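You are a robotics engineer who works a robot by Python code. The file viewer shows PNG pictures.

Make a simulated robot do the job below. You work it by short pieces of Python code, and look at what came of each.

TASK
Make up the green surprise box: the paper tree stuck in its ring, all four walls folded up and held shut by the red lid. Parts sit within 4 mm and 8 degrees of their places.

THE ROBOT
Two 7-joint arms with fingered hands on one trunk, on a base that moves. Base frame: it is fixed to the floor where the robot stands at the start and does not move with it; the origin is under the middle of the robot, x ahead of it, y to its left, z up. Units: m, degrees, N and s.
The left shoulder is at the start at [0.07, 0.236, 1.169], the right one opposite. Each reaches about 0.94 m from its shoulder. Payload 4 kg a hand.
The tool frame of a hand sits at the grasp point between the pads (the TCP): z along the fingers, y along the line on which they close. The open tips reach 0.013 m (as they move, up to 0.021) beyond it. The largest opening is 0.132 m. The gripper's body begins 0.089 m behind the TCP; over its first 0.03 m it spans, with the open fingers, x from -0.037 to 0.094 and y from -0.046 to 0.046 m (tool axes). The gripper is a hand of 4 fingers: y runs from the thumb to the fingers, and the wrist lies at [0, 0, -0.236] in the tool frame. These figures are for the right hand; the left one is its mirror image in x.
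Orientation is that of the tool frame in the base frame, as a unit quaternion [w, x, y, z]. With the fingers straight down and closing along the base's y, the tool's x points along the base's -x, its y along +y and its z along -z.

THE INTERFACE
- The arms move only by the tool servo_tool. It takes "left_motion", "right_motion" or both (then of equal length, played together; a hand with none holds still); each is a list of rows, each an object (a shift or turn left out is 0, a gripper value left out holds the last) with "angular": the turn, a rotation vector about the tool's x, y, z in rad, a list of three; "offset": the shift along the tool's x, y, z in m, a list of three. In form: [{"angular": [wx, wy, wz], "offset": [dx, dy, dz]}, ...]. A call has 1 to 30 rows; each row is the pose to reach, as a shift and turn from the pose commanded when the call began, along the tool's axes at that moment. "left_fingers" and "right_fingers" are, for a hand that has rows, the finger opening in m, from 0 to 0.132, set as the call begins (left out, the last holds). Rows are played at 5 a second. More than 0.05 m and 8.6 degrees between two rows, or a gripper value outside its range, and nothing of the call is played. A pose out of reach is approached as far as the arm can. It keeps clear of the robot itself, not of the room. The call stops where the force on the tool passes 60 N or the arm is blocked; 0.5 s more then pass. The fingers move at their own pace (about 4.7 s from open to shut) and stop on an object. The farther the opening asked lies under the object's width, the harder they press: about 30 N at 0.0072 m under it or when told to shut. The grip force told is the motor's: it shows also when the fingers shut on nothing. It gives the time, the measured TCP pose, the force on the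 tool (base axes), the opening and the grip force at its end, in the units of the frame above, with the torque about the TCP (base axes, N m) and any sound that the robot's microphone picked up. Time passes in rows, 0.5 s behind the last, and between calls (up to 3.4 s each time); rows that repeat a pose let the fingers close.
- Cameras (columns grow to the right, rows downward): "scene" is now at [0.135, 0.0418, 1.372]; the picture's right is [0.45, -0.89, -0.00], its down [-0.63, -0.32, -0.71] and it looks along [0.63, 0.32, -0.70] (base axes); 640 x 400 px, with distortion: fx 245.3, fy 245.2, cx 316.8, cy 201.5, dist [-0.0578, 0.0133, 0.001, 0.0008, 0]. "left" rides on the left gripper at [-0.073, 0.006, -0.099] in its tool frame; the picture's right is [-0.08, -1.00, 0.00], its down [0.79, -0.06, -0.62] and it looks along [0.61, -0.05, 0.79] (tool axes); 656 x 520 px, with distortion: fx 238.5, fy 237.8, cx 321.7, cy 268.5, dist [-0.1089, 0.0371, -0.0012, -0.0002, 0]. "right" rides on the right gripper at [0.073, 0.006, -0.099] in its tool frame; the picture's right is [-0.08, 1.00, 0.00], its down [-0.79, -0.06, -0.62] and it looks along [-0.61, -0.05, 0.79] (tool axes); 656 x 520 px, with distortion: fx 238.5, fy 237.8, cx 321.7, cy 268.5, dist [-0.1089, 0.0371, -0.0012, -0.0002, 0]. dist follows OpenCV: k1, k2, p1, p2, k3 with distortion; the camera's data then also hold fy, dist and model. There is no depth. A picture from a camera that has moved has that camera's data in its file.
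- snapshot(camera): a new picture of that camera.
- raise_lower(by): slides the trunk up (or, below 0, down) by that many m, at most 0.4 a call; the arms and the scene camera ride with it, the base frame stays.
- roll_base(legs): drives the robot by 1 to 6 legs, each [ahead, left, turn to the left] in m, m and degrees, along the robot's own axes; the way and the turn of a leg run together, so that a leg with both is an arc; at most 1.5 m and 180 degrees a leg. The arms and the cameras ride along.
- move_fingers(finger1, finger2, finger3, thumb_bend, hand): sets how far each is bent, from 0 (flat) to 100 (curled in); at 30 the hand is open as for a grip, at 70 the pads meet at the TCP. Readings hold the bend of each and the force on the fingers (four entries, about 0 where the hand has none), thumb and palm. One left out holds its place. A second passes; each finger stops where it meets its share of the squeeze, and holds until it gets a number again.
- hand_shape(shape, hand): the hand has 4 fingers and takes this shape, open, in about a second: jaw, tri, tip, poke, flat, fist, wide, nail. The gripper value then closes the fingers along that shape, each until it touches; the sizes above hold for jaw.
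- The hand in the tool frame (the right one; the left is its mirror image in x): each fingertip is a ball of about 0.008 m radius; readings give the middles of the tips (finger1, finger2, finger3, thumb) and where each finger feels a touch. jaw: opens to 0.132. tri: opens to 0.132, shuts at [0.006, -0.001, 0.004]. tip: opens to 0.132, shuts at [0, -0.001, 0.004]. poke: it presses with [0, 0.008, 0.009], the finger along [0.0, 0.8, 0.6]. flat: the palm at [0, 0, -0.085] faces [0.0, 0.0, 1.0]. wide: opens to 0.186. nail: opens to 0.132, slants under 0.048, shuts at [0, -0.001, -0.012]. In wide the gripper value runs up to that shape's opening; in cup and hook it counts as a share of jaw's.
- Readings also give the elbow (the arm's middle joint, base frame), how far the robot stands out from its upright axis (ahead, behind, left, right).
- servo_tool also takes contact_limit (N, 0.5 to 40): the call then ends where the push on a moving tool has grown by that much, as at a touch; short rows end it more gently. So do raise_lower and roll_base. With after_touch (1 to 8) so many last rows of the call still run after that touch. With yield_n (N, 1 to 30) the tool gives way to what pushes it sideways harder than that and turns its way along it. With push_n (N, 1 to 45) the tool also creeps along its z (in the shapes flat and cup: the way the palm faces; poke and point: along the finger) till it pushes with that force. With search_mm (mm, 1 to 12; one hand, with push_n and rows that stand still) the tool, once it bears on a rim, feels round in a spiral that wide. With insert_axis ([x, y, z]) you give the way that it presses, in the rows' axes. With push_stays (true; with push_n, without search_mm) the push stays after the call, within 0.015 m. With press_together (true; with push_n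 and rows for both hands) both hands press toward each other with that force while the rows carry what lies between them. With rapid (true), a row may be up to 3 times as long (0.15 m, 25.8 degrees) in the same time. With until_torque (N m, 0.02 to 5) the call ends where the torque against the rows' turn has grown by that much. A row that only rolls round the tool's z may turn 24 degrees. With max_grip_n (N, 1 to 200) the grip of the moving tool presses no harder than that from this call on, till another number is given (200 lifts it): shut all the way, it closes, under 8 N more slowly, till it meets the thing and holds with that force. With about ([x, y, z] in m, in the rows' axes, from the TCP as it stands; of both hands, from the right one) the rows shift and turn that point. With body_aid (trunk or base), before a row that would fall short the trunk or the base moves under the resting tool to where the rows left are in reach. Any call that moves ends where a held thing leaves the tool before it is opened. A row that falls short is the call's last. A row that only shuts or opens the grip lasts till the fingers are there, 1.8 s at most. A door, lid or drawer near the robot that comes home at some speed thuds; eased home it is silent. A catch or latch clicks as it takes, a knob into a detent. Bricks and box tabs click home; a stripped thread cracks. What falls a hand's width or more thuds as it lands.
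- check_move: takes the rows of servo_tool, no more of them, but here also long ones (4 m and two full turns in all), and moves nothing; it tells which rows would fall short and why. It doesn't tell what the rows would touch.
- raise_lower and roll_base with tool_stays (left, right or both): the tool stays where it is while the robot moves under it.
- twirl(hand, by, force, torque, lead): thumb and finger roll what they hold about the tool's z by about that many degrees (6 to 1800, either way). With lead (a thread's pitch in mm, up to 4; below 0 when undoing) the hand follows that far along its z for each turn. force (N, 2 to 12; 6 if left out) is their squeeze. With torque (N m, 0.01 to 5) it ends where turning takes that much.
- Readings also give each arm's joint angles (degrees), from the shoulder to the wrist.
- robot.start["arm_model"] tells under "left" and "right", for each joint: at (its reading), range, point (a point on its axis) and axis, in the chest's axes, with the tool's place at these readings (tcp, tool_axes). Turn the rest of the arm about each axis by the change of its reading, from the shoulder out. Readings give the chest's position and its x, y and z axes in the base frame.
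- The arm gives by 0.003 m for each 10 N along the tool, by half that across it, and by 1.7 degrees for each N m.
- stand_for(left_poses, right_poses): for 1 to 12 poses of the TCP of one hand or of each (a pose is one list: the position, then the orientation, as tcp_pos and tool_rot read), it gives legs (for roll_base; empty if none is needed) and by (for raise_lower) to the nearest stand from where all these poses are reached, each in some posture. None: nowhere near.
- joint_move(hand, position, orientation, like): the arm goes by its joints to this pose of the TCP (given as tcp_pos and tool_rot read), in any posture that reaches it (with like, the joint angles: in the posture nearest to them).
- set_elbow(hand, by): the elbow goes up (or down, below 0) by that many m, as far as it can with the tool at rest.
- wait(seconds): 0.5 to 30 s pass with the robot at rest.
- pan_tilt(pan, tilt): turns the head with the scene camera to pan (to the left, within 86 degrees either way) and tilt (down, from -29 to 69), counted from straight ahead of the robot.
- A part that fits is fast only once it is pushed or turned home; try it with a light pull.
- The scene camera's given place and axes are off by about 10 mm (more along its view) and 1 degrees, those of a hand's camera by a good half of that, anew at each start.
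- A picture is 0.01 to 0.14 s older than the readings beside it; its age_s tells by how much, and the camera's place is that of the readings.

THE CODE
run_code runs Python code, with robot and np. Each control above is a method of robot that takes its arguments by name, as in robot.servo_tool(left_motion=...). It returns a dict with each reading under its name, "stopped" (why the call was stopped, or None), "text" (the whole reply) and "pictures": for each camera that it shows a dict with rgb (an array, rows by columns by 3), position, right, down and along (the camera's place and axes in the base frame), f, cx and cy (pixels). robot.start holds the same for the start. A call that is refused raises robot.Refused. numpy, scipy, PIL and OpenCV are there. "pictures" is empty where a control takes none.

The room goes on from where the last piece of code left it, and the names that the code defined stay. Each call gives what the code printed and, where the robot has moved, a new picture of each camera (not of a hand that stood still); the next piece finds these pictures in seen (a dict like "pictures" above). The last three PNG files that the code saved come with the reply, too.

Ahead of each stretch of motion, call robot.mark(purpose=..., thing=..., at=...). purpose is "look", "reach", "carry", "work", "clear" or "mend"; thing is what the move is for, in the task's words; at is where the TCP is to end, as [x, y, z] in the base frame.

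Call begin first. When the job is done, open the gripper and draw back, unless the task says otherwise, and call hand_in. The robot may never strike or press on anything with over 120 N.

Request:
begin()

```text
The code runs in /workdir/runs/start0.
time: 0.0
left_tcp_pos: [0.4083, 0.3828, 1.0977]
left_tool_rot: [-0.001, 0.0, 1.0, 0.0]
left_wrist_force: [-0.2, 0.0, -0.5]
left_torque: [-0.02, -0.02, 0.01]
left_opening: 0.1321
left_grasp_force: 0.2
left_shape: jaw
left_bend: [30.0, 30.0, 30.0, 30.0]
left_finger forces: [0.0, 0.0, 0.0, 0.0, 0.0, 0.0]
left_fingertips: [[-0.0225, 0.0737, 0.0048], [0.0003, 0.0739, 0.0048], [0.0231, 0.074, 0.0049], [0.0001, -0.0761, 0.0044]]
left_joint angles: [-3.1, 138.3, 15.3, 117.2, -70.5, 46.0, -136.2]
left_elbow: [0.1145, 0.4588, 1.4315]
right_tcp_pos: [0.3501, -0.3636, 1.1217]
right_tool_rot: [0.0, 0.0, 1.0, 0.0]
right_wrist_force: [-0.1, -0.2, -0.2]
right_torque: [0.01, -0.01, 0.03]
right_opening: 0.132
right_grasp_force: 0.1
right_shape: jaw
right_bend: [30.0, 30.0, 30.0, 30.0]
right_finger forces: [0.0, 0.1, 0.1, 0.0, 0.0, 0.0]
right_fingertips: [[0.0229, 0.0749, 0.0049], [0.0006, 0.0735, 0.0051], [-0.0231, 0.0744, 0.0046], [0.0001, -0.0748, 0.0042]]
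right_joint angles: [7.2, 134.8, 18.5, 125.7, -78.2, 50.1, 46.0]
right_elbow: [0.0672, -0.4739, 1.4243]
trunk travel left (down, up): [-0.648, 0.292]
robot x, y, heading: [-0.0023, -0.0054, 0.1]
stands out: [0.508, 0.288, 0.544, 0.559]
chest position: [0.0015, 0.0004, 1.1675]
chest axes: [[1.0, 0.0, -0.0019], [0.0, 1.0, 0.0], [0.0019, 0.0, 1.0]]
head pan, tilt: [26.9, 44.6]
at 0 s; pictures: scene, right, left
```

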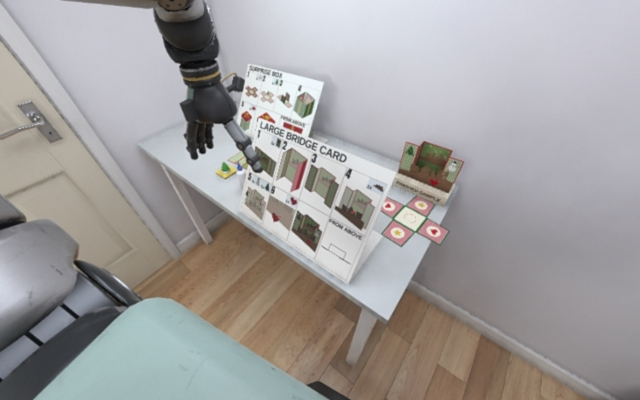

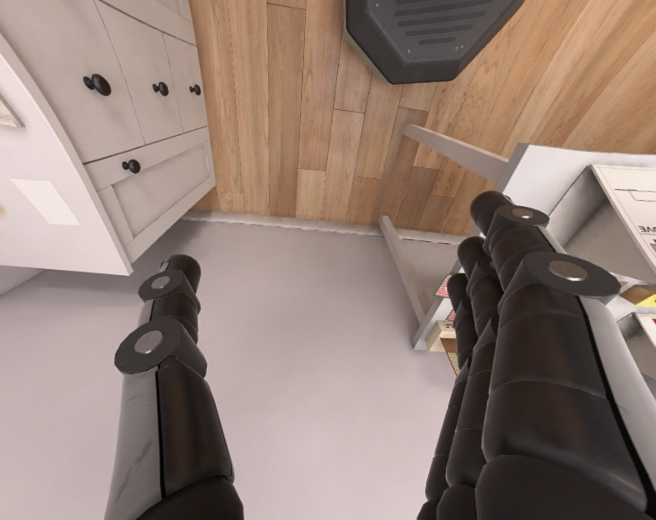

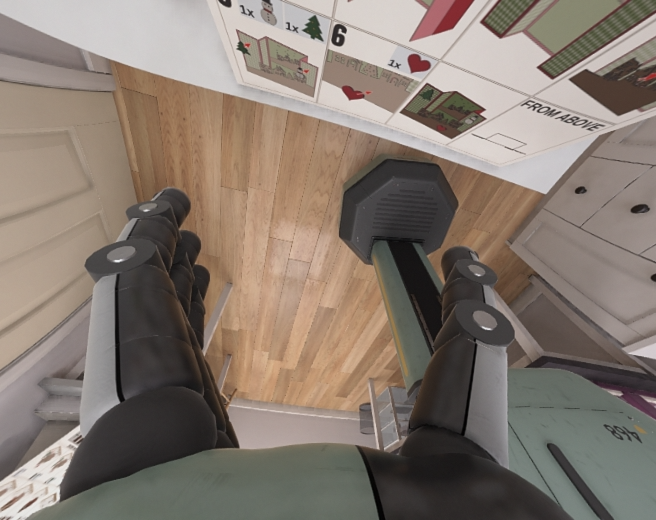

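```python
from PIL import Image
import cv2, json
print(robot.start.keys())
for k,v in robot.start.items():
    if k not in ('pictures','text'):
        print(k, v)
p=robot.start['pictures']['scene']
print({k:v for k,v in p.items() if k!='rgb'})
def crop(p,box,scale,name):
    im=Image.fromarray(np.asarray(p['rgb'] if isinstance(p,dict) else p).astype('uint8')).crop(box)
    im=im.resize((int(im.width*scale),int(im.height*scale)),Image.LANCZOS); im.save(name)
crop(p,(120,40,480,340),4,'a.png')
crop(p,(200,50,340,190),8,'b.png')
crop(p,(370,130,480,260),8,'c.png')
```

```text
dict_keys(['stopped', 'text', 'time', 'left_tcp_pos', 'left_tool_rot', 'left_wrist_force', 'left_torque', 'left_opening', 'left_grasp_force', 'left_shape', 'left_bend', 'left_finger forces', 'left_fingertips', 'left_joint angles', 'left_elbow', 'right_tcp_pos', 'right_tool_rot', 'right_wrist_force', 'right_torque', 'right_opening', 'right_grasp_force', 'right_shape', 'right_bend', 'right_finger forces', 'right_fingertips', 'right_joint angles', 'right_elbow', 'trunk travel left (down, up)', 'robot x, y, heading', 'stands out', 'chest position', 'chest axes', 'head pan, tilt', 'pictures', 'arm_model'])
stopped None
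time 0.0
left_tcp_pos [0.4083, 0.3828, 1.0977]
left_tool_rot [-0.001, 0.0, 1.0, 0.0]
left_wrist_force [-0.2, 0.0, -0.5]
left_torque [-0.02, -0.02, 0.01]
left_opening 0.1321
left_grasp_force 0.2
left_shape jaw
left_bend [30.0, 30.0, 30.0, 30.0]
left_finger forces [0.0, 0.0, 0.0, 0.0, 0.0, 0.0]
left_fingertips [[-0.0225, 0.0737, 0.0048], [0.0003, 0.0739, 0.0048], [0.0231, 0.074, 0.0049], [0.0001, -0.0761, 0.0044]]
left_joint angles [-3.1, 138.3, 15.3, 117.2, -70.5, 46.0, -136.2]
left_elbow [0.1145, 0.4588, 1.4315]
right_tcp_pos [0.3501, -0.3636, 1.1217]
right_tool_rot [0.0, 0.0, 1.0, 0.0]
right_wrist_force [-0.1, -0.2, -0.2]
right_torque [0.01, -0.01, 0.03]
right_opening 0.132
right_grasp_force 0.1
right_shape jaw
right_bend [30.0, 30.0, 30.0, 30.0]
right_finger forces [0.0, 0.1, 0.1, 0.0, 0.0, 0.0]
right_fingertips [[0.0229, 0.0749, 0.0049], [0.0006, 0.0735, 0.0051], [-0.0231, 0.0744, 0.0046], [0.0001, -0.0748, 0.0042]]
right_joint angles [7.2, 134.8, 18.5, 125.7, -78.2, 50.1, 46.0]
right_elbow [0.0672, -0.4739, 1.4243]
trunk travel left (down, up) [-0.648, 0.292]
robot x, y, heading [-0.0023, -0.0054, 0.1]
stands out [0.508, 0.288, 0.544, 0.559]
chest position [0.0015, 0.0004, 1.1675]
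chest axes [[1.0, 0.0, -0.0019], [0.0, 1.0, 0.0], [0.0019, 0.0, 1.0]]
head pan, tilt [26.9, 44.6]
arm_model {'left': {'at': [-3.07, 138.27, 15.29, 117.21, -70.54, 45.96, -136.2], 'range': [[-66.0, 170.0], [-23.0, 147.0], [-147.0, 147.0], [2.0, 144.0], [-84.0, 84.0], [-115.0, 115.0], [-172.0, 172.0]], 'point': [[0.0678, 0.1622, 0.0004], [0.0678, 0.2355, 0.0004], [0.0718, 0.3048, 0.0781], [0.1117, 0.4605, 0.2633], [0.3641, 0.3419, 0.2216], [0.4032, 0.3827, 0.1672], [0.4034, 0.3827, 0.1122]], 'axis': [[0.0, -1.0, 0.0], [0.9987, 0.0, -0.0516], [-0.0385, -0.6656, -0.7453], [0.2302, 0.7199, -0.6548], [-0.4789, -0.5019, -0.7202], [-0.7221, 0.6918, -0.0021], [-0.0029, 0.0, 1.0]], 'slides': [False, False, False, False, False, False, False], 'tcp': [0.4039, 0.3827, -0.0692], 'tool_axes': [[-1.0, -0.0004, -0.0029], [-0.0004, 1.0, 0.0], [0.0029, 0.0, -1.0]]}, 'right': {'at': [7.21, 134.83, 18.48, 125.68, -78.22, 50.1, 46.0], 'range': [[-66.0, 170.0], [-23.0, 147.0], [-147.0, 147.0], [2.0, 144.0], [-84.0, 84.0], [-115.0, 115.0], [-172.0, 172.0]], 'point': [[0.0678, -0.1623, 0.0004], [0.0678, -0.2356, 0.0004], [0.0584, -0.3095, 0.0733], [0.0652, -0.4749, 0.2541], [0.3018, -0.3221, 0.2422], [0.3453, -0.364, 0.1919], [0.3455, -0.364, 0.1369]], 'axis': [[0.0, -1.0, 0.0], [-0.9919, 0.0, -0.1274], [-0.0898, -0.7093, 0.6992], [-0.4001, 0.6686, 0.6268], [0.4591, -0.4457, 0.7685], [0.6947, 0.7193, 0.0022], [0.003, 0.0001, -1.0]], 'slides': [False, False, False, False, False, False, False], 'tcp': [0.346, -0.3639, -0.0444], 'tool_axes': [[-1.0, 0.0001, -0.003], [0.0001, 1.0, 0.0001], [0.003, 0.0001, -1.0]]}}
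{'position': array([0.135 , 0.0418, 1.372 ]), 'right': array([ 4.522e-01, -8.919e-01, -8.000e-04]), 'down': array([-0.6281, -0.3178, -0.7103]), 'along': array([ 0.6333,  0.3217, -0.7039]), 'f': 245.3, 'cx': 316.8, 'cy': 201.5, 'fy': 245.2, 'dist': array([-0.0578,  0.0133,  0.001 ,  0.0008,  0.    ]), 'model': 'radial', 'age_s': 0.027}
at 0 s; pictures: a.png, b.png, c.png
```

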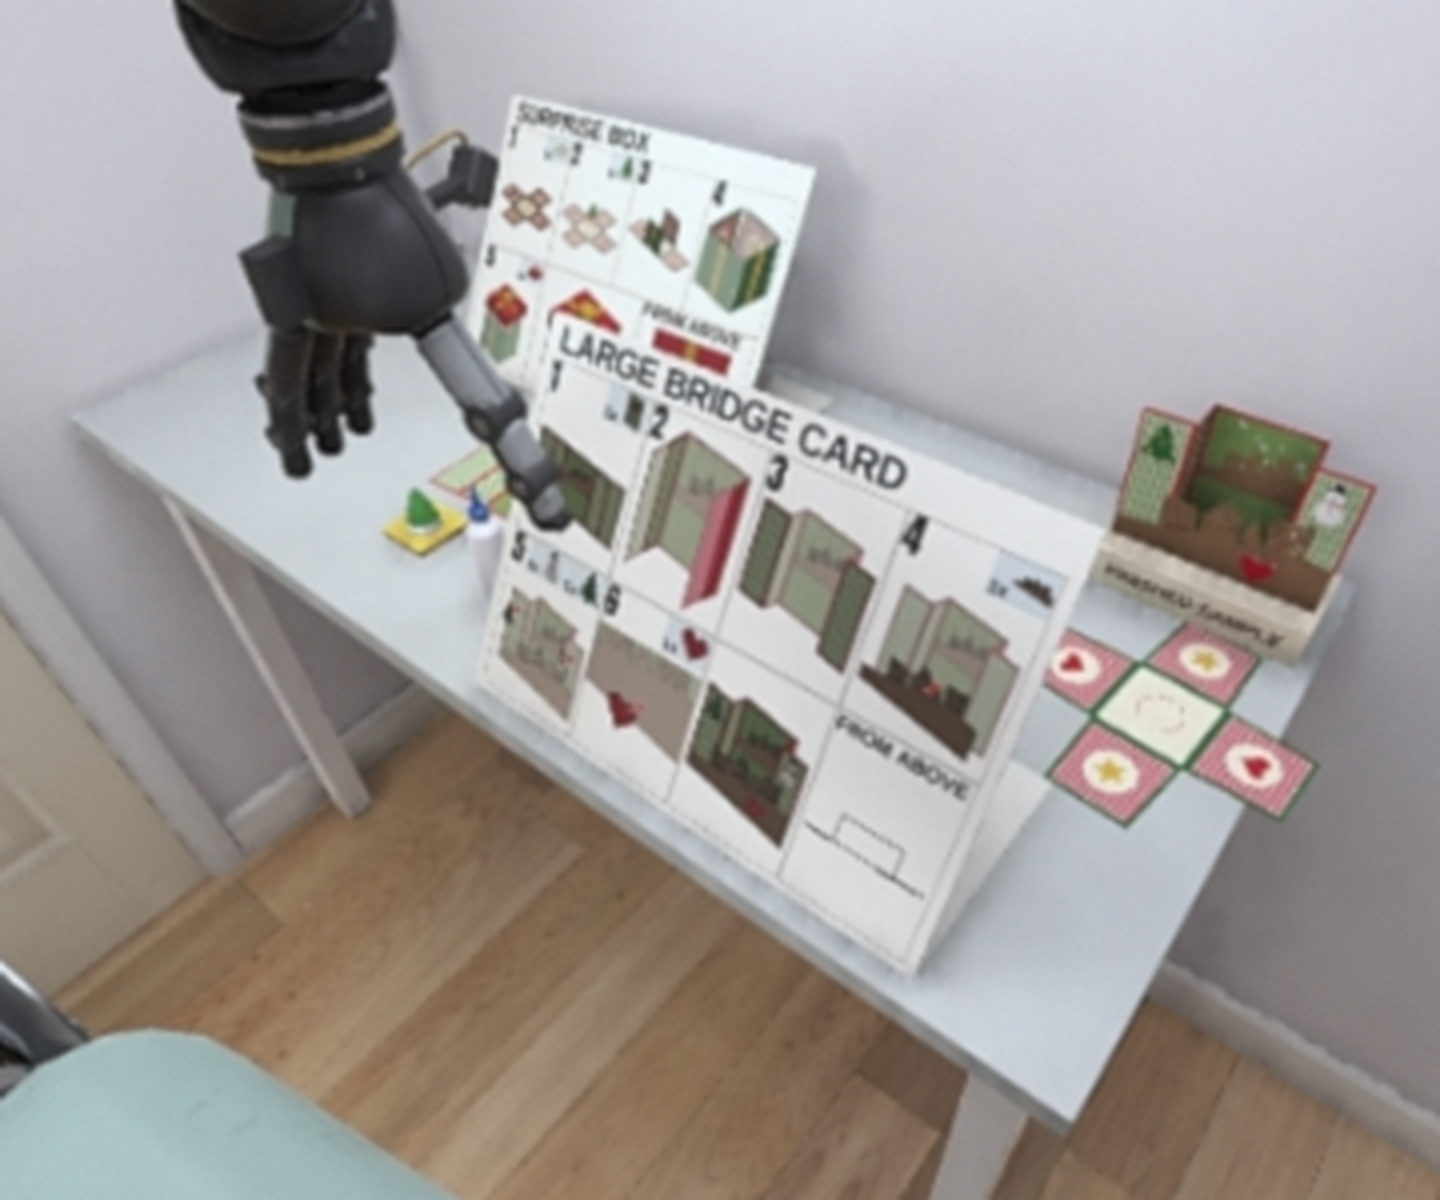

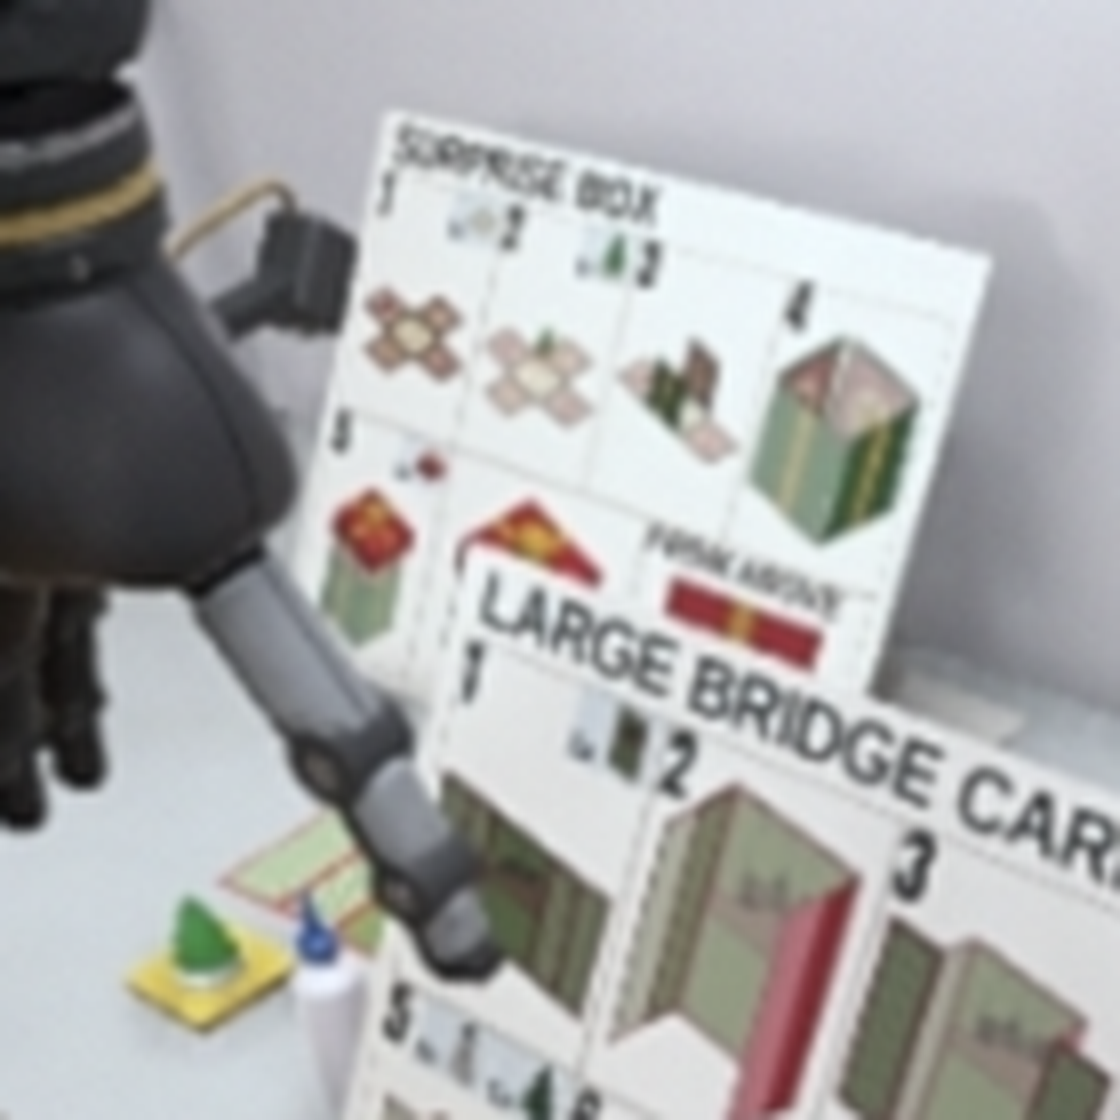

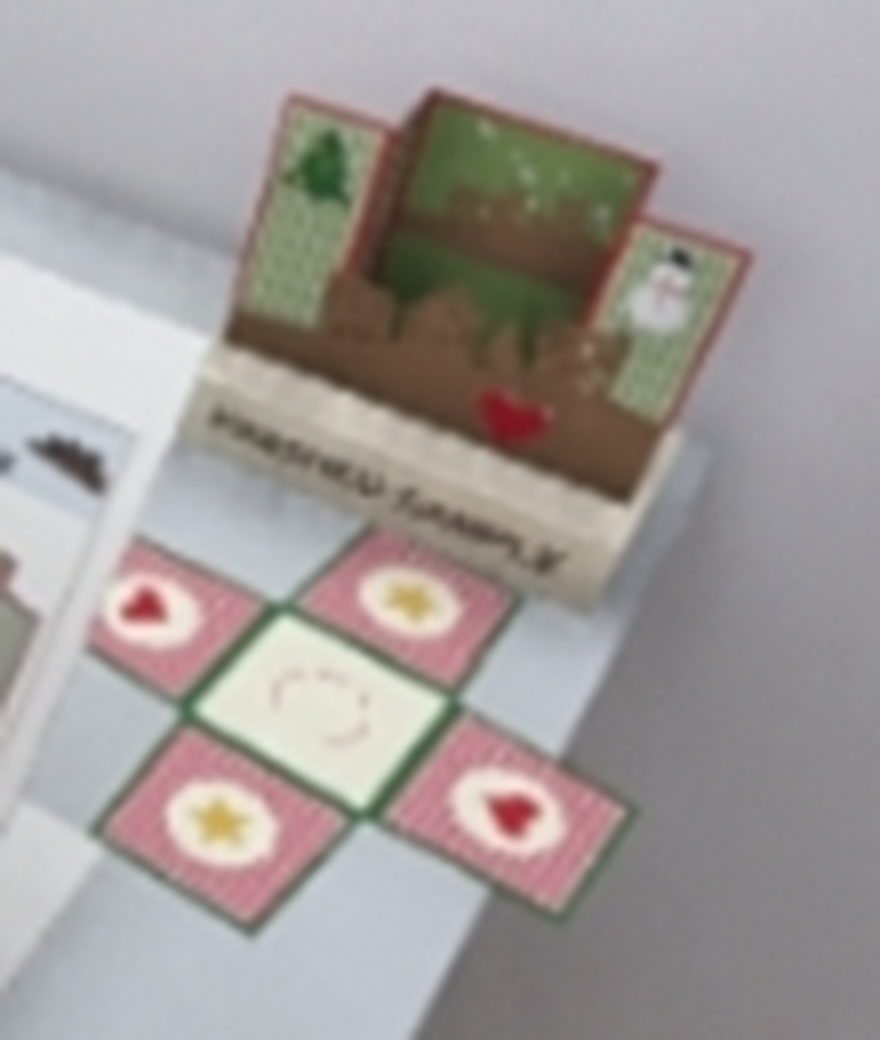

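```python
from scipy.spatial.transform import Rotation as Rot
np.set_printoptions(precision=4,suppress=True,linewidth=160)
def K(p): return np.array([[p['f'],0,p['cx']],[0,p.get('fy',p['f']),p['cy']],[0,0,1.]])
def Rc(p):
    R=np.array([p['right'],p['down'],p['along']]).T
    u,s,vt=np.linalg.svd(R); return u@vt
def ray(p,uv):
    n=cv2.undistortPointsIter(np.array(uv,float).reshape(-1,1,2),K(p),np.array(p['dist'],float),None,None,(cv2.TERM_CRITERIA_COUNT|cv2.TERM_CRITERIA_EPS,100,1e-9)).reshape(-1,2)
    d=np.c_[n,np.ones(len(n))]@Rc(p).T
    d/=np.linalg.norm(d,axis=1)[:,None]
    return d if np.ndim(uv)>1 else d[0]
def onz(p,uv,z):
    d=ray(p,uv); o=np.array(p['position'])
    t=(z-o[2])/d[...,2]
    return o+d*(t[...,None] if np.ndim(t) else t)
def proj(p,P):
    P=np.array(P,float); Q=(P.reshape(-1,3)-np.array(p['position']))@Rc(p)
    uv,_=cv2.projectPoints(Q,np.zeros(3),np.zeros(3),K(p),np.array(p['dist'],float))
    return uv.reshape(-1,2) if P.ndim>1 else uv.reshape(2)
def tri(obs):
    A=np.zeros((3,3));b=np.zeros(3)
    for p,uv in obs:
        d=ray(p,uv);M=np.eye(3)-np.outer(d,d);A+=M;b+=M@np.array(p['position'])
    X=np.linalg.solve(A,b)
    return X,[np.round(proj(p,X)-np.array(uv),1) for p,uv in obs]
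S0=robot.start['pictures']['scene'];L0=robot.start['pictures']['left'];R0=robot.start['pictures']['right']
print('corner',tri([(S0,(120+1072/4,40+1118/4)),(L0,(547,194)),(R0,(529,145))]))
for z in (0.72,0.75,0.78):
    print(z)
    for n,uv in dict(fr=(388,319.5),fl=(138.5,144),br=(458,187),box=(410.3,218.7),tree=(226,171),glue=(242,188),bL=(240,212),bR=(348,283),samp=(444,205),sampL=(393,186)).items():
        print(n,onz(S0,uv,z))
print('legs',onz(S0,(209,243),0),onz(S0,(352,364),0))
print('wall',onz(S0,(413,290),0),onz(S0,(600,400),0),onz(S0,(180,257),0),onz(S0,(135,288),0))
print('R',onz(R0,[(215,187),(185,217),(380,228),(195,0)],0))
Image.fromarray(L0['rgb']).resize((1312,1040),Image.LANCZOS).save('a.png')
Image.fromarray(R0['rgb']).resize((1312,1040),Image.LANCZOS).save('b.png')
```

```text
corner (array([ 0.3749, -0.0151,  0.8075]), [array([1.4, 3.9]), array([-2.6,  0.4]), array([1.5, 5.3])])
0.72
fr [ 0.42  -0.018  0.72 ]
fl [0.6829 1.3559 0.72  ]
br [ 1.0579 -0.1371  0.72  ]
box [0.7942 0.0044 0.72  ]
tree [0.7115 0.7796 0.72  ]
glue [0.6546 0.6436 0.72  ]
bL [0.5469 0.5649 0.72  ]
bR [0.4682 0.112  0.72  ]
samp [ 0.9218 -0.0967  0.72  ]
sampL [0.9409 0.1046 0.72  ]
0.75
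fr [ 0.4069 -0.0153  0.75  ]
fl [0.6577 1.2954 0.75  ]
br [ 1.0154 -0.1288  0.75  ]
box [0.7639 0.0061 0.75  ]
tree [0.685  0.7456 0.75  ]
glue [0.6307 0.6159 0.75  ]
bL [0.5279 0.5409 0.75  ]
bR [0.4528 0.1088 0.75  ]
samp [ 0.8856 -0.0903  0.75  ]
sampL [0.9038 0.1017 0.75  ]
0.78
fr [ 0.3938 -0.0125  0.78  ]
fl [0.6325 1.235  0.78  ]
br [ 0.973  -0.1206  0.78  ]
box [0.7335 0.0079 0.78  ]
tree [0.6585 0.7117 0.78  ]
glue [0.6068 0.5882 0.78  ]
bL [0.509  0.5168 0.78  ]
bR [0.4375 0.1055 0.78  ]
samp [ 0.8494 -0.0839  0.78  ]
sampL [0.8667 0.0988 0.78  ]
legs [0.6743 1.1467 0.    ] [0.4518 0.0135 0.    ]
wall [ 0.9651 -0.1706  0.    ] [ 0.8118 -1.0476  0.    ] [0.5002 1.2384 0.    ] [0.2153 1.3126 0.    ]
R [[ 0.6417 -0.9495  0.    ]
 [ 0.7932 -1.1857  0.    ]
 [ 0.9567 -0.0734  0.    ]
 [-0.0291 -0.7917  0.    ]]
at 0 s; pictures: a.png, b.png
```

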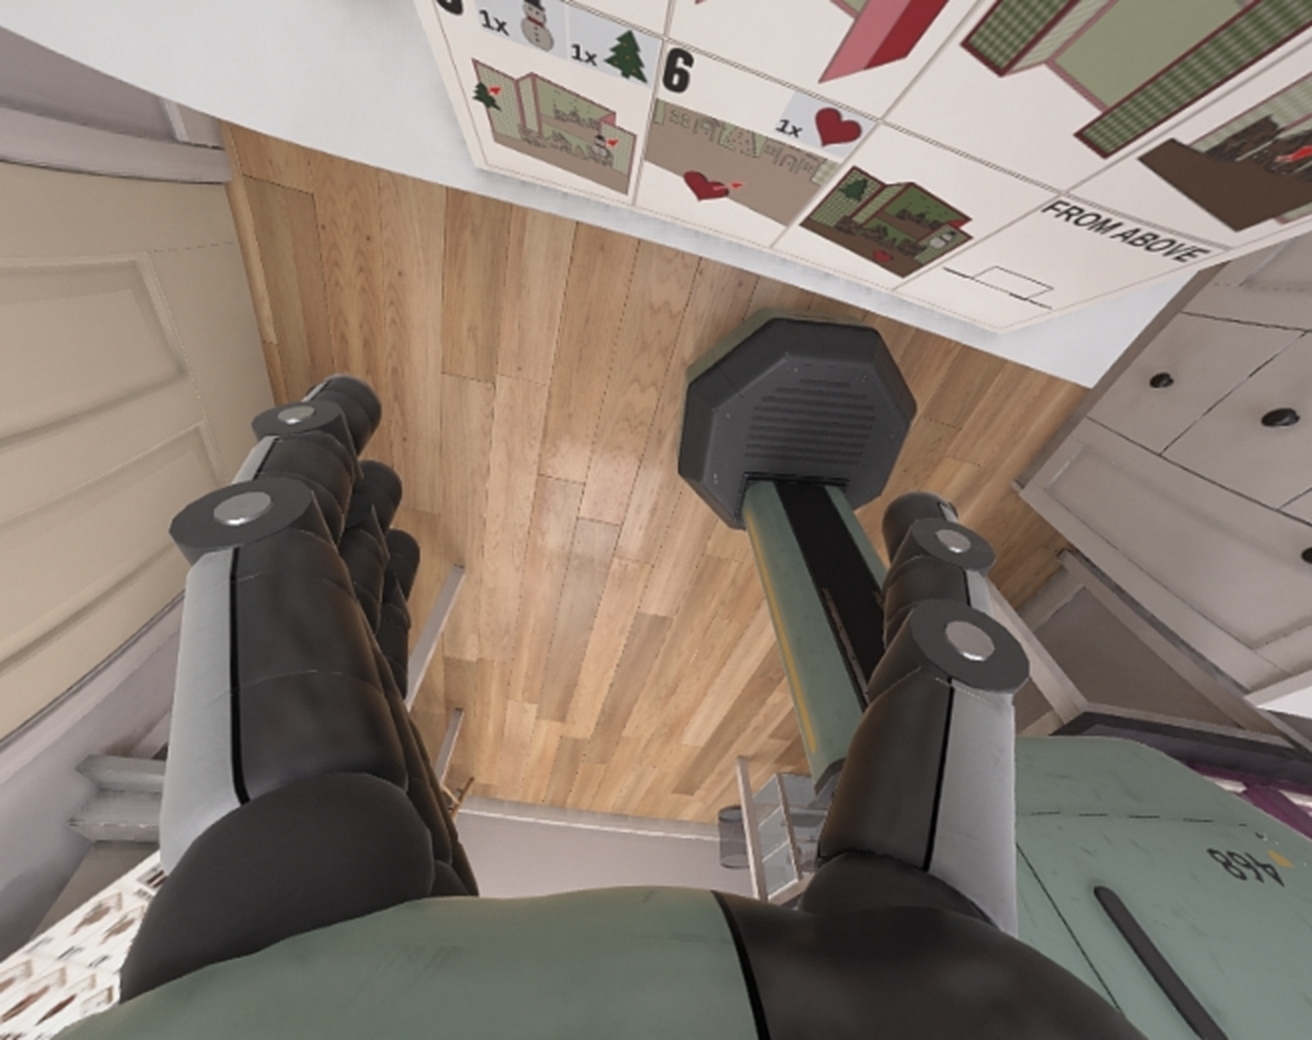

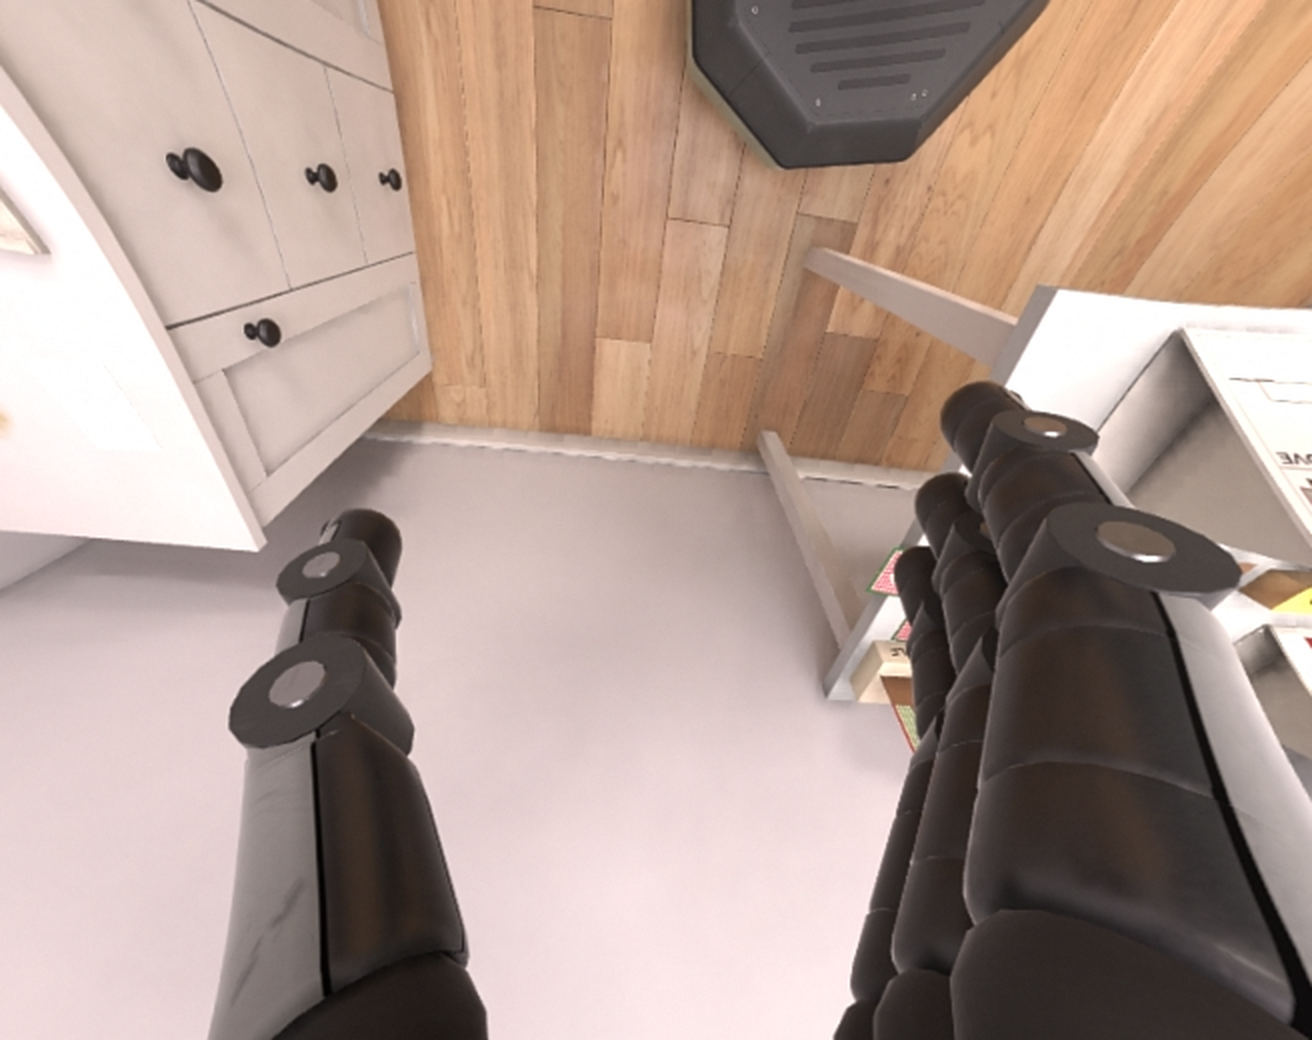

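```python
def brief(r,keys=('stopped','time')):
    out={k:r.get(k) for k in keys}
    print(out)
    for h in ('left','right'):
        print(h,r.get(h+'_tcp_pos'),r.get(h+'_tool_rot'),'F',r.get(h+'_wrist_force'),'open',r.get(h+'_opening'),'grip',r.get(h+'_grasp_force'),'ff',r.get(h+'_finger forces'))
    print('base',r.get('robot x, y, heading'),'chest',r.get('chest position'),'head',r.get('head pan, tilt'),'out',r.get('stands out'))
robot.mark(purpose='look',thing='red lid',at=[0.408,0.383,1.348])
r=robot.raise_lower(by=0.25)
print(r['text'])
```

```text
time: 3.4
left_tcp_pos: [0.409, 0.3827, 1.3462]
left_tool_rot: [-0.001, -0.001, 1.0, 0.0]
left_wrist_force: [0.7, 0.4, -0.5]
left_torque: [-0.01, -0.01, -0.06]
left_opening: 0.1321
left_grasp_force: 0.0
left_shape: jaw
left_bend: [30.0, 30.0, 30.0, 30.0]
left_finger forces: [0.0, 0.1, 0.0, 0.0, 0.1, 0.0]
left_fingertips: [[-0.0225, 0.0737, 0.0048], [0.0003, 0.0739, 0.0048], [0.0231, 0.074, 0.0049], [0.0001, -0.0761, 0.0044]]
left_joint angles: [-3.2, 138.2, 15.2, 117.3, -70.4, 45.9, -136.1]
left_elbow: [0.1138, 0.4601, 1.6827]
right_tcp_pos: [0.3514, -0.3633, 1.3718]
right_tool_rot: [-0.001, 0.0, 1.0, 0.0]
right_wrist_force: [-0.9, 0.4, 0.1]
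right_torque: [0.0, -0.04, -0.01]
right_opening: 0.132
right_grasp_force: 0.0
right_shape: jaw
right_bend: [30.0, 30.0, 30.0, 30.0]
right_finger forces: [0.1, 0.0, 0.0, 0.0, 0.0, 0.1]
right_fingertips: [[0.0229, 0.0749, 0.0049], [0.0006, 0.0735, 0.0051], [-0.0231, 0.0744, 0.0046], [0.0001, -0.0748, 0.0042]]
right_joint angles: [7.0, 134.8, 18.6, 125.8, -78.1, 50.0, 46.2]
right_elbow: [0.0658, -0.4733, 1.672]
trunk travel left (down, up): [-0.898, 0.042]
robot x, y, heading: [-0.0023, -0.0054, 0.1]
stands out: [0.509, 0.288, 0.544, 0.559]
chest position: [0.0027, -0.0006, 1.418]
chest axes: [[1.0, 0.0, -0.0019], [0.0, 1.0, 0.0], [0.0019, 0.0, 1.0]]
head pan, tilt: [26.9, 44.6]
at 3 s; pictures: scene, right, left
```

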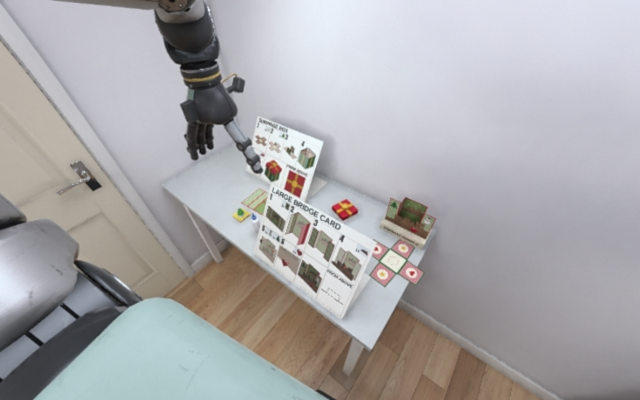

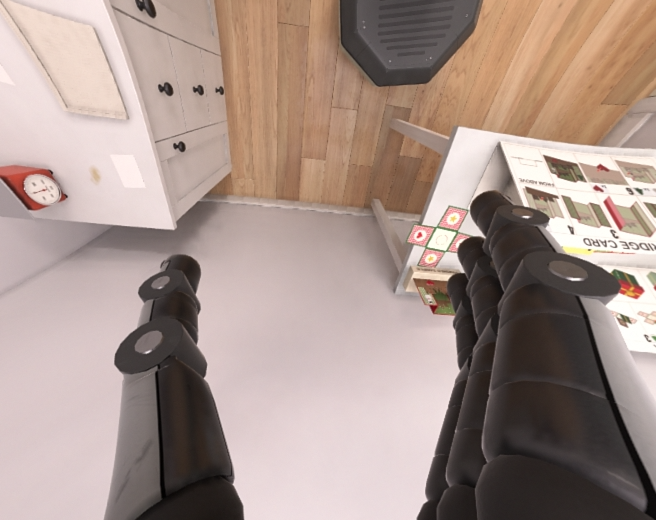

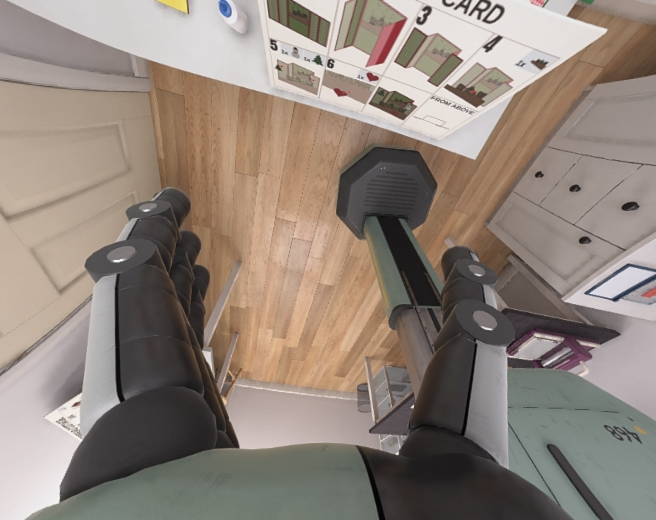

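```python
S1,L1,R1=seen['scene'],seen['left'],seen['right']
def snap(c,n=1):
    ps=[]
    for i in range(n):
        q=robot.snapshot(camera=c)
        ps.append(q['pictures'][c])
    p=dict(ps[-1]); p['rgb']=np.clip(np.mean([x['rgb'].astype(float) for x in ps],0)+.5,0,255).astype('uint8')
    return p
q=robot.snapshot(camera='scene'); print(q.keys(), q.get('time'), q['text'][:300])
S1=snap('scene',4)
crop(S1,(220,105,340,235),9,'a.png')
crop(S1,(320,180,450,300),9,'b.png')
crop(R1,(380,110,656,360),4.5,'c.png')
```

```text
dict_keys(['stopped', 'text', 'taken', 'pictures']) None taken
at 3 s; pictures: a.png, b.png, c.png
```

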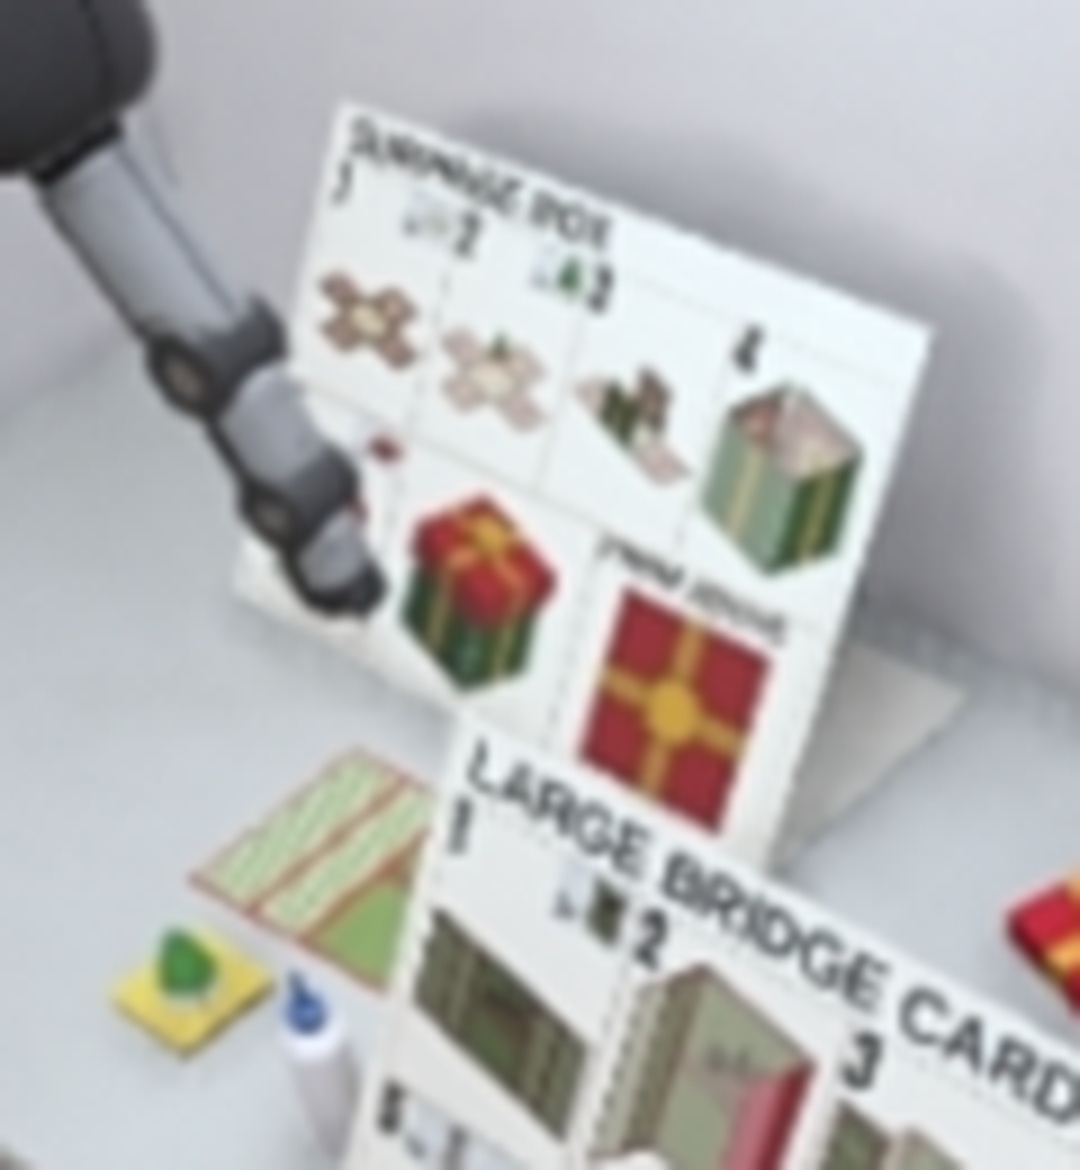

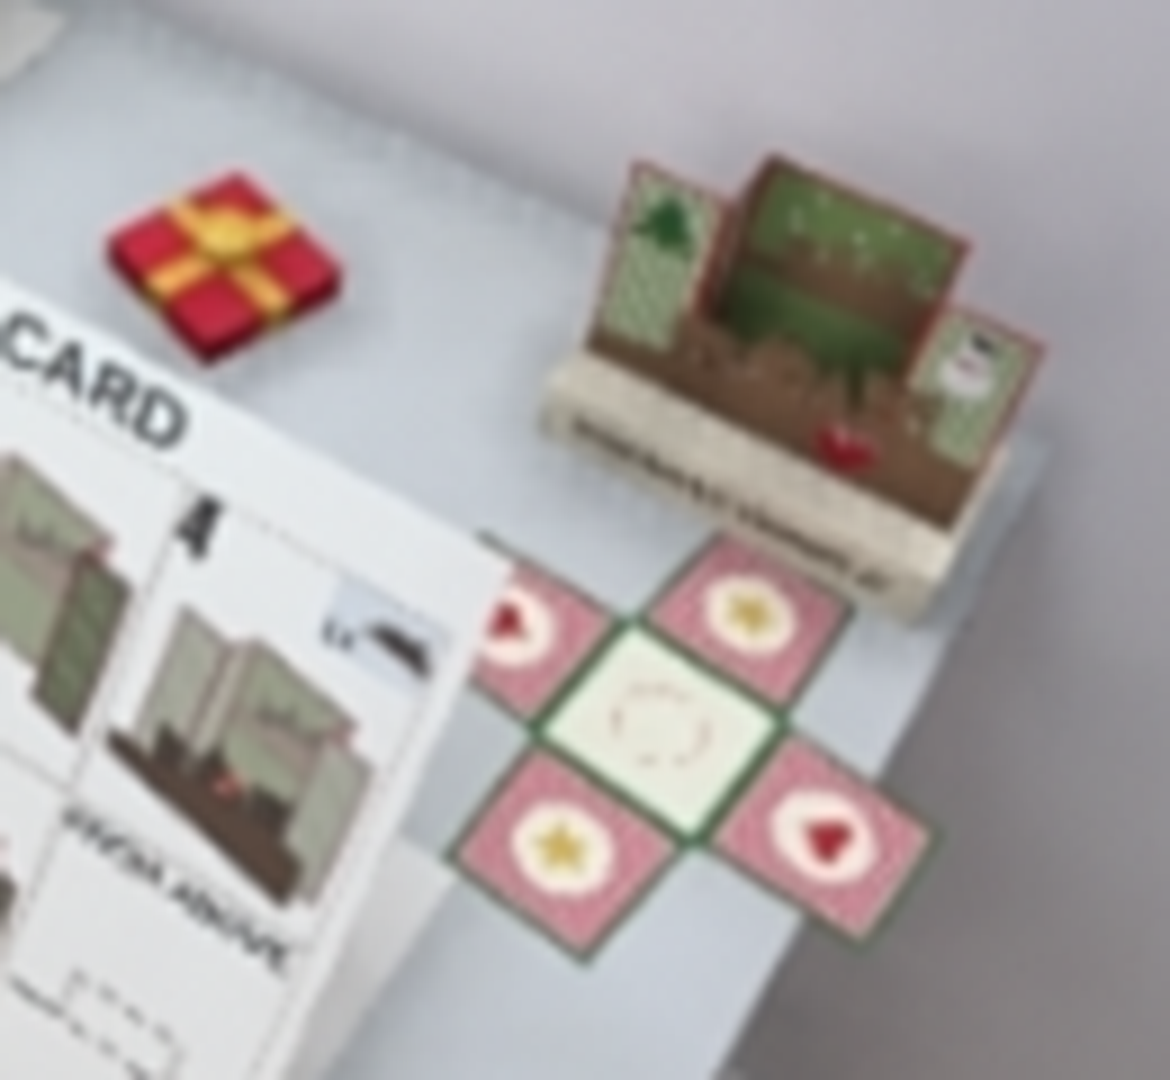

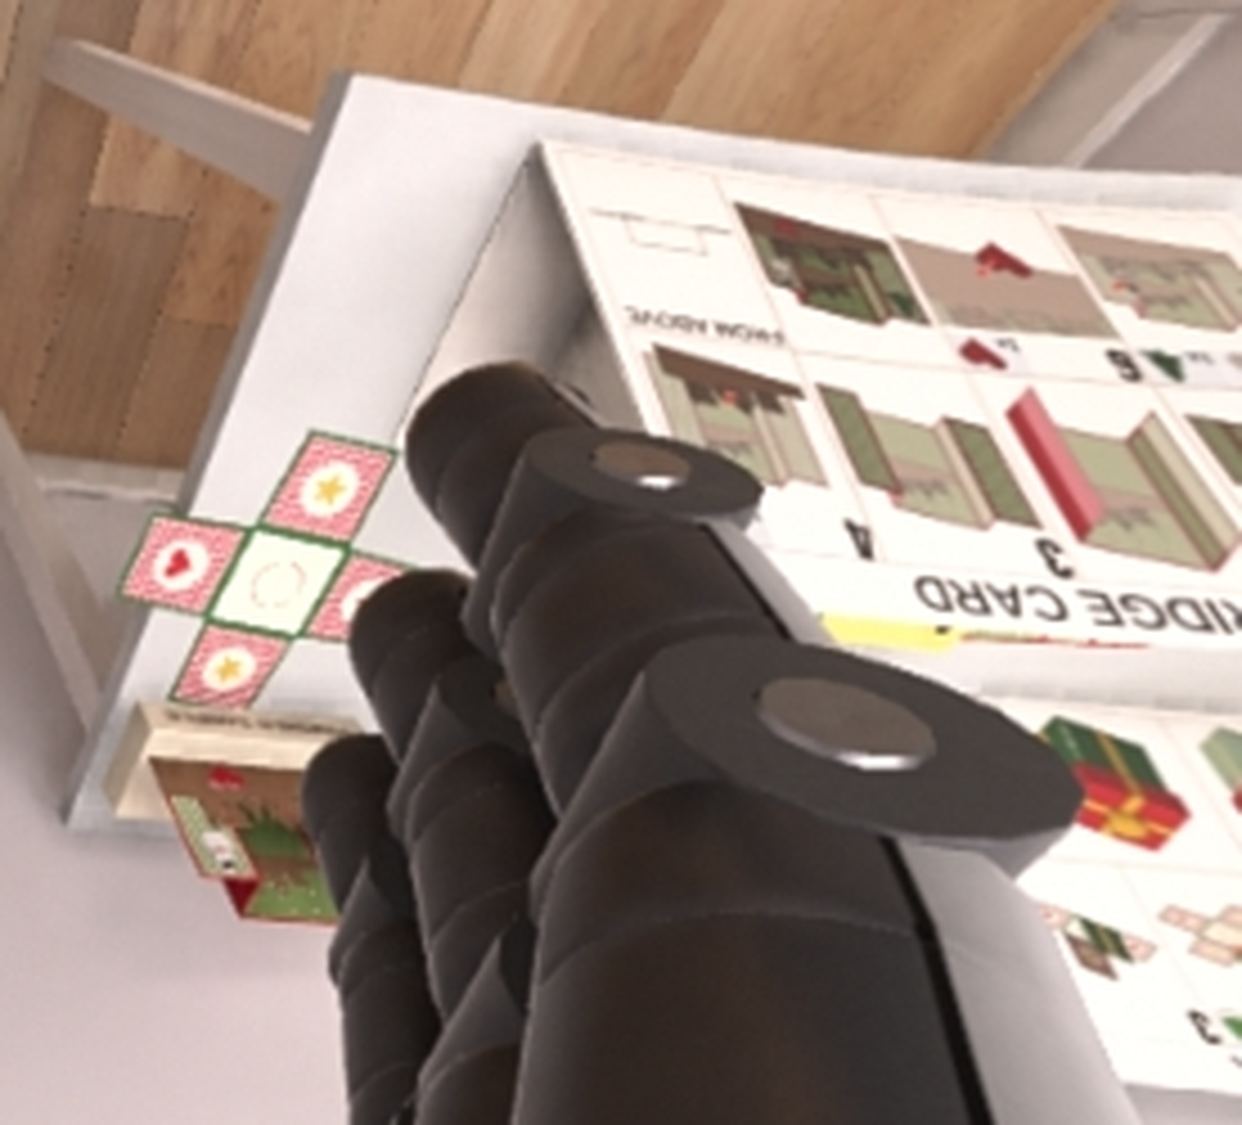

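```python
def U(box,s): return lambda x,y:(box[0]+(x+.5)/s-.5,box[1]+(y+.5)/s-.5)
s0=U((370,130),8); s1=U((320,180),9); r1=U((380,110),4.5); s0a=U((120,40),4); s1a=U((220,105),9); s0b=U((200,50),8)
pts={
'base NL':[(S0,s0(183,708)),(S1,s1(533,732)),(R1,r1(349,545))],
'base NR':[(S0,s0(368,817)),(S1,s1(693,843)),(R1,r1(256,528))],
'base FR':[(S0,s0(458,703)),(S1,s1(784,722)),(R1,r1(208,621))],
'base FL':[(S0,s0(284,603)),(S1,s1(632,618)),(R1,r1(299,636))],
'N tipL':[(S0,s0(92,832)),(S1,s1(446,856)),(R1,r1(397,451))],
'N tipR':[(S0,s0(252,936)),(S1,s1(585,965)),(R1,r1(312,431))],
'R tipN':[(S0,s0(563,922)),(S1,s1(863,945)),(R1,r1(153,513))],
'R tipF':[(S0,s0(638,808)),(S1,s1(941,832)),(R1,r1(117,597))],
'F tipR':[(S0,s0(523,595)),(S1,s1(856,604)),(R1,r1(170,699))],
'star N':[(S0,s0(221,822)),(S1,s1(561,847)),(R1,r1(329,488))],
'heart R':[(S0,s0(512,810)),(S1,s1(825,838)),(R1,r1(179,563))],
'star F':[(S0,s0(410,602)),(S1,s1(750,613)),(R1,r1(229,668))],
'tab FR':[(S0,s0(706,448)),(S1,s1(1048,440)),(R1,r1(78,828))],
'samp topR':[(S0,s0(753,254)),(S1,s1(1047,347)),(R1,r1(198,877))],
'samp topL':[(S0,s0(290,94)),(S1,s1(636,160))],
'samp top back R':[(S0,s0(660,166)),(S1,s1(972,243)),(R1,r1(242,917))],
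'plinth top NR':[(S0,s0(618,566)),(S1,s1(940,586)),(R1,r1(150,727))],
'plinth bot NR':[(S0,s0(592,612)),(S1,s1(918,622)),(R1,r1(138,703))],
'board TR':[(S0,s0(208,346)),(S1,s1(514,567)),(L1,(607,29))],
'board TL':[(S0,s0b(475,556)),(S1,s1a(464,708))],
'board BR':[(S0,s0a(912,975)),(L0,(499,166.5)),(R1,r1(541,142)),(L1,(438,141))],
'board BL':[(S0,s0a(477,683)),(L0,(238,85)),(L1,(273,89))],
'b2 TL':[(S0,s0b(388,110)),(S1,s1a(343,101))],
'b2 TR':[(S0,s0b(992,259)),(S1,s1a(932,328))],
'tree tip':[(S0,s0b(186,895)),(S1,s1a(170,928))],
'pad N':[(S0,s0b(197,1027)),(S1,s1a(182,1052)),(L1,(188,14))],
'glue tip':[(S0,s0b(305,890)),(S1,s1a(291,971)),(L1,(221,7))],
'tab NR':[(S0,s0a(1072,1118)),(L0,(546,193)),(L1,(474,159)),(R1,r1(354,74))],
}
for k,v in pts.items():
    X,e=tri(v); print(k,X,e)
print(onz(S1,[s1(108,242),s1(237,172),s1(342,268),s1(205,345),s1(226,232)],0.83))
print(onz(R1,[(231,172),(227,120),(215,0),(200,199),(372,213)],0))
print(tri([(R0,(130,275)),(R1,(175,230))]))
```

```text
base NL [0.6813 0.058  0.8067] [array([0.3, 0.8]), array([-0.6,  1.6]), array([0.7, 2.6])]
base NR [ 0.6615 -0.0162  0.806 ] [array([0.2, 0.4]), array([-0.4,  1.5]), array([0.4, 2.1])]
base FR [ 0.7383 -0.0368  0.8036] [array([0.1, 0.1]), array([-0.4,  1.1]), array([0.2, 1.4])]
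base FL [0.7555 0.0362 0.8091] [array([0.3, 0.3]), array([-0.6,  1.4]), array([0.3, 1.9])]
N tipL [0.6083 0.0725 0.8071] [array([0.4, 0.5]), array([-0.7,  2. ]), array([0.6, 2.7])]
N tipR [0.5907 0.009  0.8045] [array([0.5, 0.7]), array([-0.6,  1.7]), array([0.6, 2.5])]
R tipN [ 0.6509 -0.0896  0.7984] [array([0.2, 0.7]), array([-0.4,  1.9]), array([0.6, 2.6])]
R tipF [ 0.7163 -0.1079  0.8005] [array([0.2, 0.5]), array([-0.4,  1.3]), array([0.4, 1.9])]
F tipR [ 0.8146 -0.0522  0.8012] [array([0.2, 0.2]), array([-0.6,  1.2]), array([0.2, 1.6])]
star N [0.6349 0.0317 0.8053] [array([0.2, 0.6]), array([-0.5,  1.8]), array([0.6, 2.6])]
heart R [ 0.691  -0.065   0.8018] [array([0.2, 1. ]), array([-0.4,  1.4]), array([0.7, 2.4])]
star F [ 0.7863 -0.0103  0.8032] [array([0.3, 0.2]), array([-0.6,  1.3]), array([0.3, 1.8])]
tab FR [ 0.9445 -0.1137  0.8078] [array([ 0.6, -0.3]), array([-1. ,  1.1]), array([-0.1,  1.2])]
samp topR [ 0.8437 -0.078   0.9629] [array([0.4, 0.2]), array([-0.5,  0.6]), array([0.1, 0.9])]
samp topL [0.885  0.099  0.9575] [array([0.2, 0. ]), array([-0.1, -0. ])]
samp top back R [ 0.8828 -0.0403  0.9681] [array([ 0.3, -0.3]), array([-0.6,  0.7]), array([-0.1,  0.7])]
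plinth top NR [ 0.8138 -0.0792  0.8331] [array([ 0.3, -0.3]), array([-0.7,  1.2]), array([-0. ,  1.2])]
plinth bot NR [ 0.8149 -0.0789  0.8036] [array([0.2, 0.1]), array([-0.6,  1.3]), array([0.2, 1.6])]
board TR [0.5579 0.0743 1.0722] [array([ 2.2, -2.6]), array([-0.2,  1.3]), array([-7.4,  3. ])]
board TL [0.6676 0.502  1.0398] [array([ 0.8, -0.1]), array([-0.6,  0.1])]
board BR [0.4104 0.0984 0.817 ] [array([0.3, 3. ]), array([0.7, 1.7]), array([0.9, 2.4]), array([-0.7, -1.1])]
board BL [0.4817 0.4918 0.8258] [array([-1.5, -0. ]), array([2.9, 0.4]), array([-0. , -1.6])]
b2 TL [1.066  0.8579 1.0569] [array([ 0.4, -0. ]), array([-0.4,  0. ])]
b2 TR [0.9944 0.4482 1.0557] [array([ 0.4, -0. ]), array([-0.3, -0. ])]
tree tip [0.6459 0.6936 0.8404] [array([ 0.4, -0.1]), array([-0.4,  0.1])]
pad N [0.5864 0.6424 0.8275] [array([-0.6, -1.1]), array([-0.7,  1.3]), array([ 0.7, -3.8])]
glue tip [0.581  0.5463 0.9353] [array([-1. , -1.4]), array([-0.4,  1.7]), array([ 0.6, -4.8])]
tab NR [ 0.3755 -0.0156  0.8085] [array([2.2, 4. ]), array([-0.7,  1.2]), array([-1.6,  0.2]), array([1.2, 4. ])]
[[0.8503 0.3304 0.83  ]
 [0.9263 0.2918 0.83  ]
 [0.8862 0.2197 0.83  ]
 [0.8088 0.2607 0.83  ]
 [0.8834 0.2804 0.83  ]]
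[[ 0.6344 -0.9379  0.    ]
 [ 0.3564 -0.8807  0.    ]
 [-0.0881 -0.7933  0.    ]
 [ 0.7826 -1.1956  0.    ]
 [ 0.9756 -0.0743  0.    ]]
(array([ 0.6184, -0.8935,  0.7634]), [array([0.6, 0.4]), array([-0.4, -0.4])])
at 3 s; pictures: none, as the robot has not moved
```

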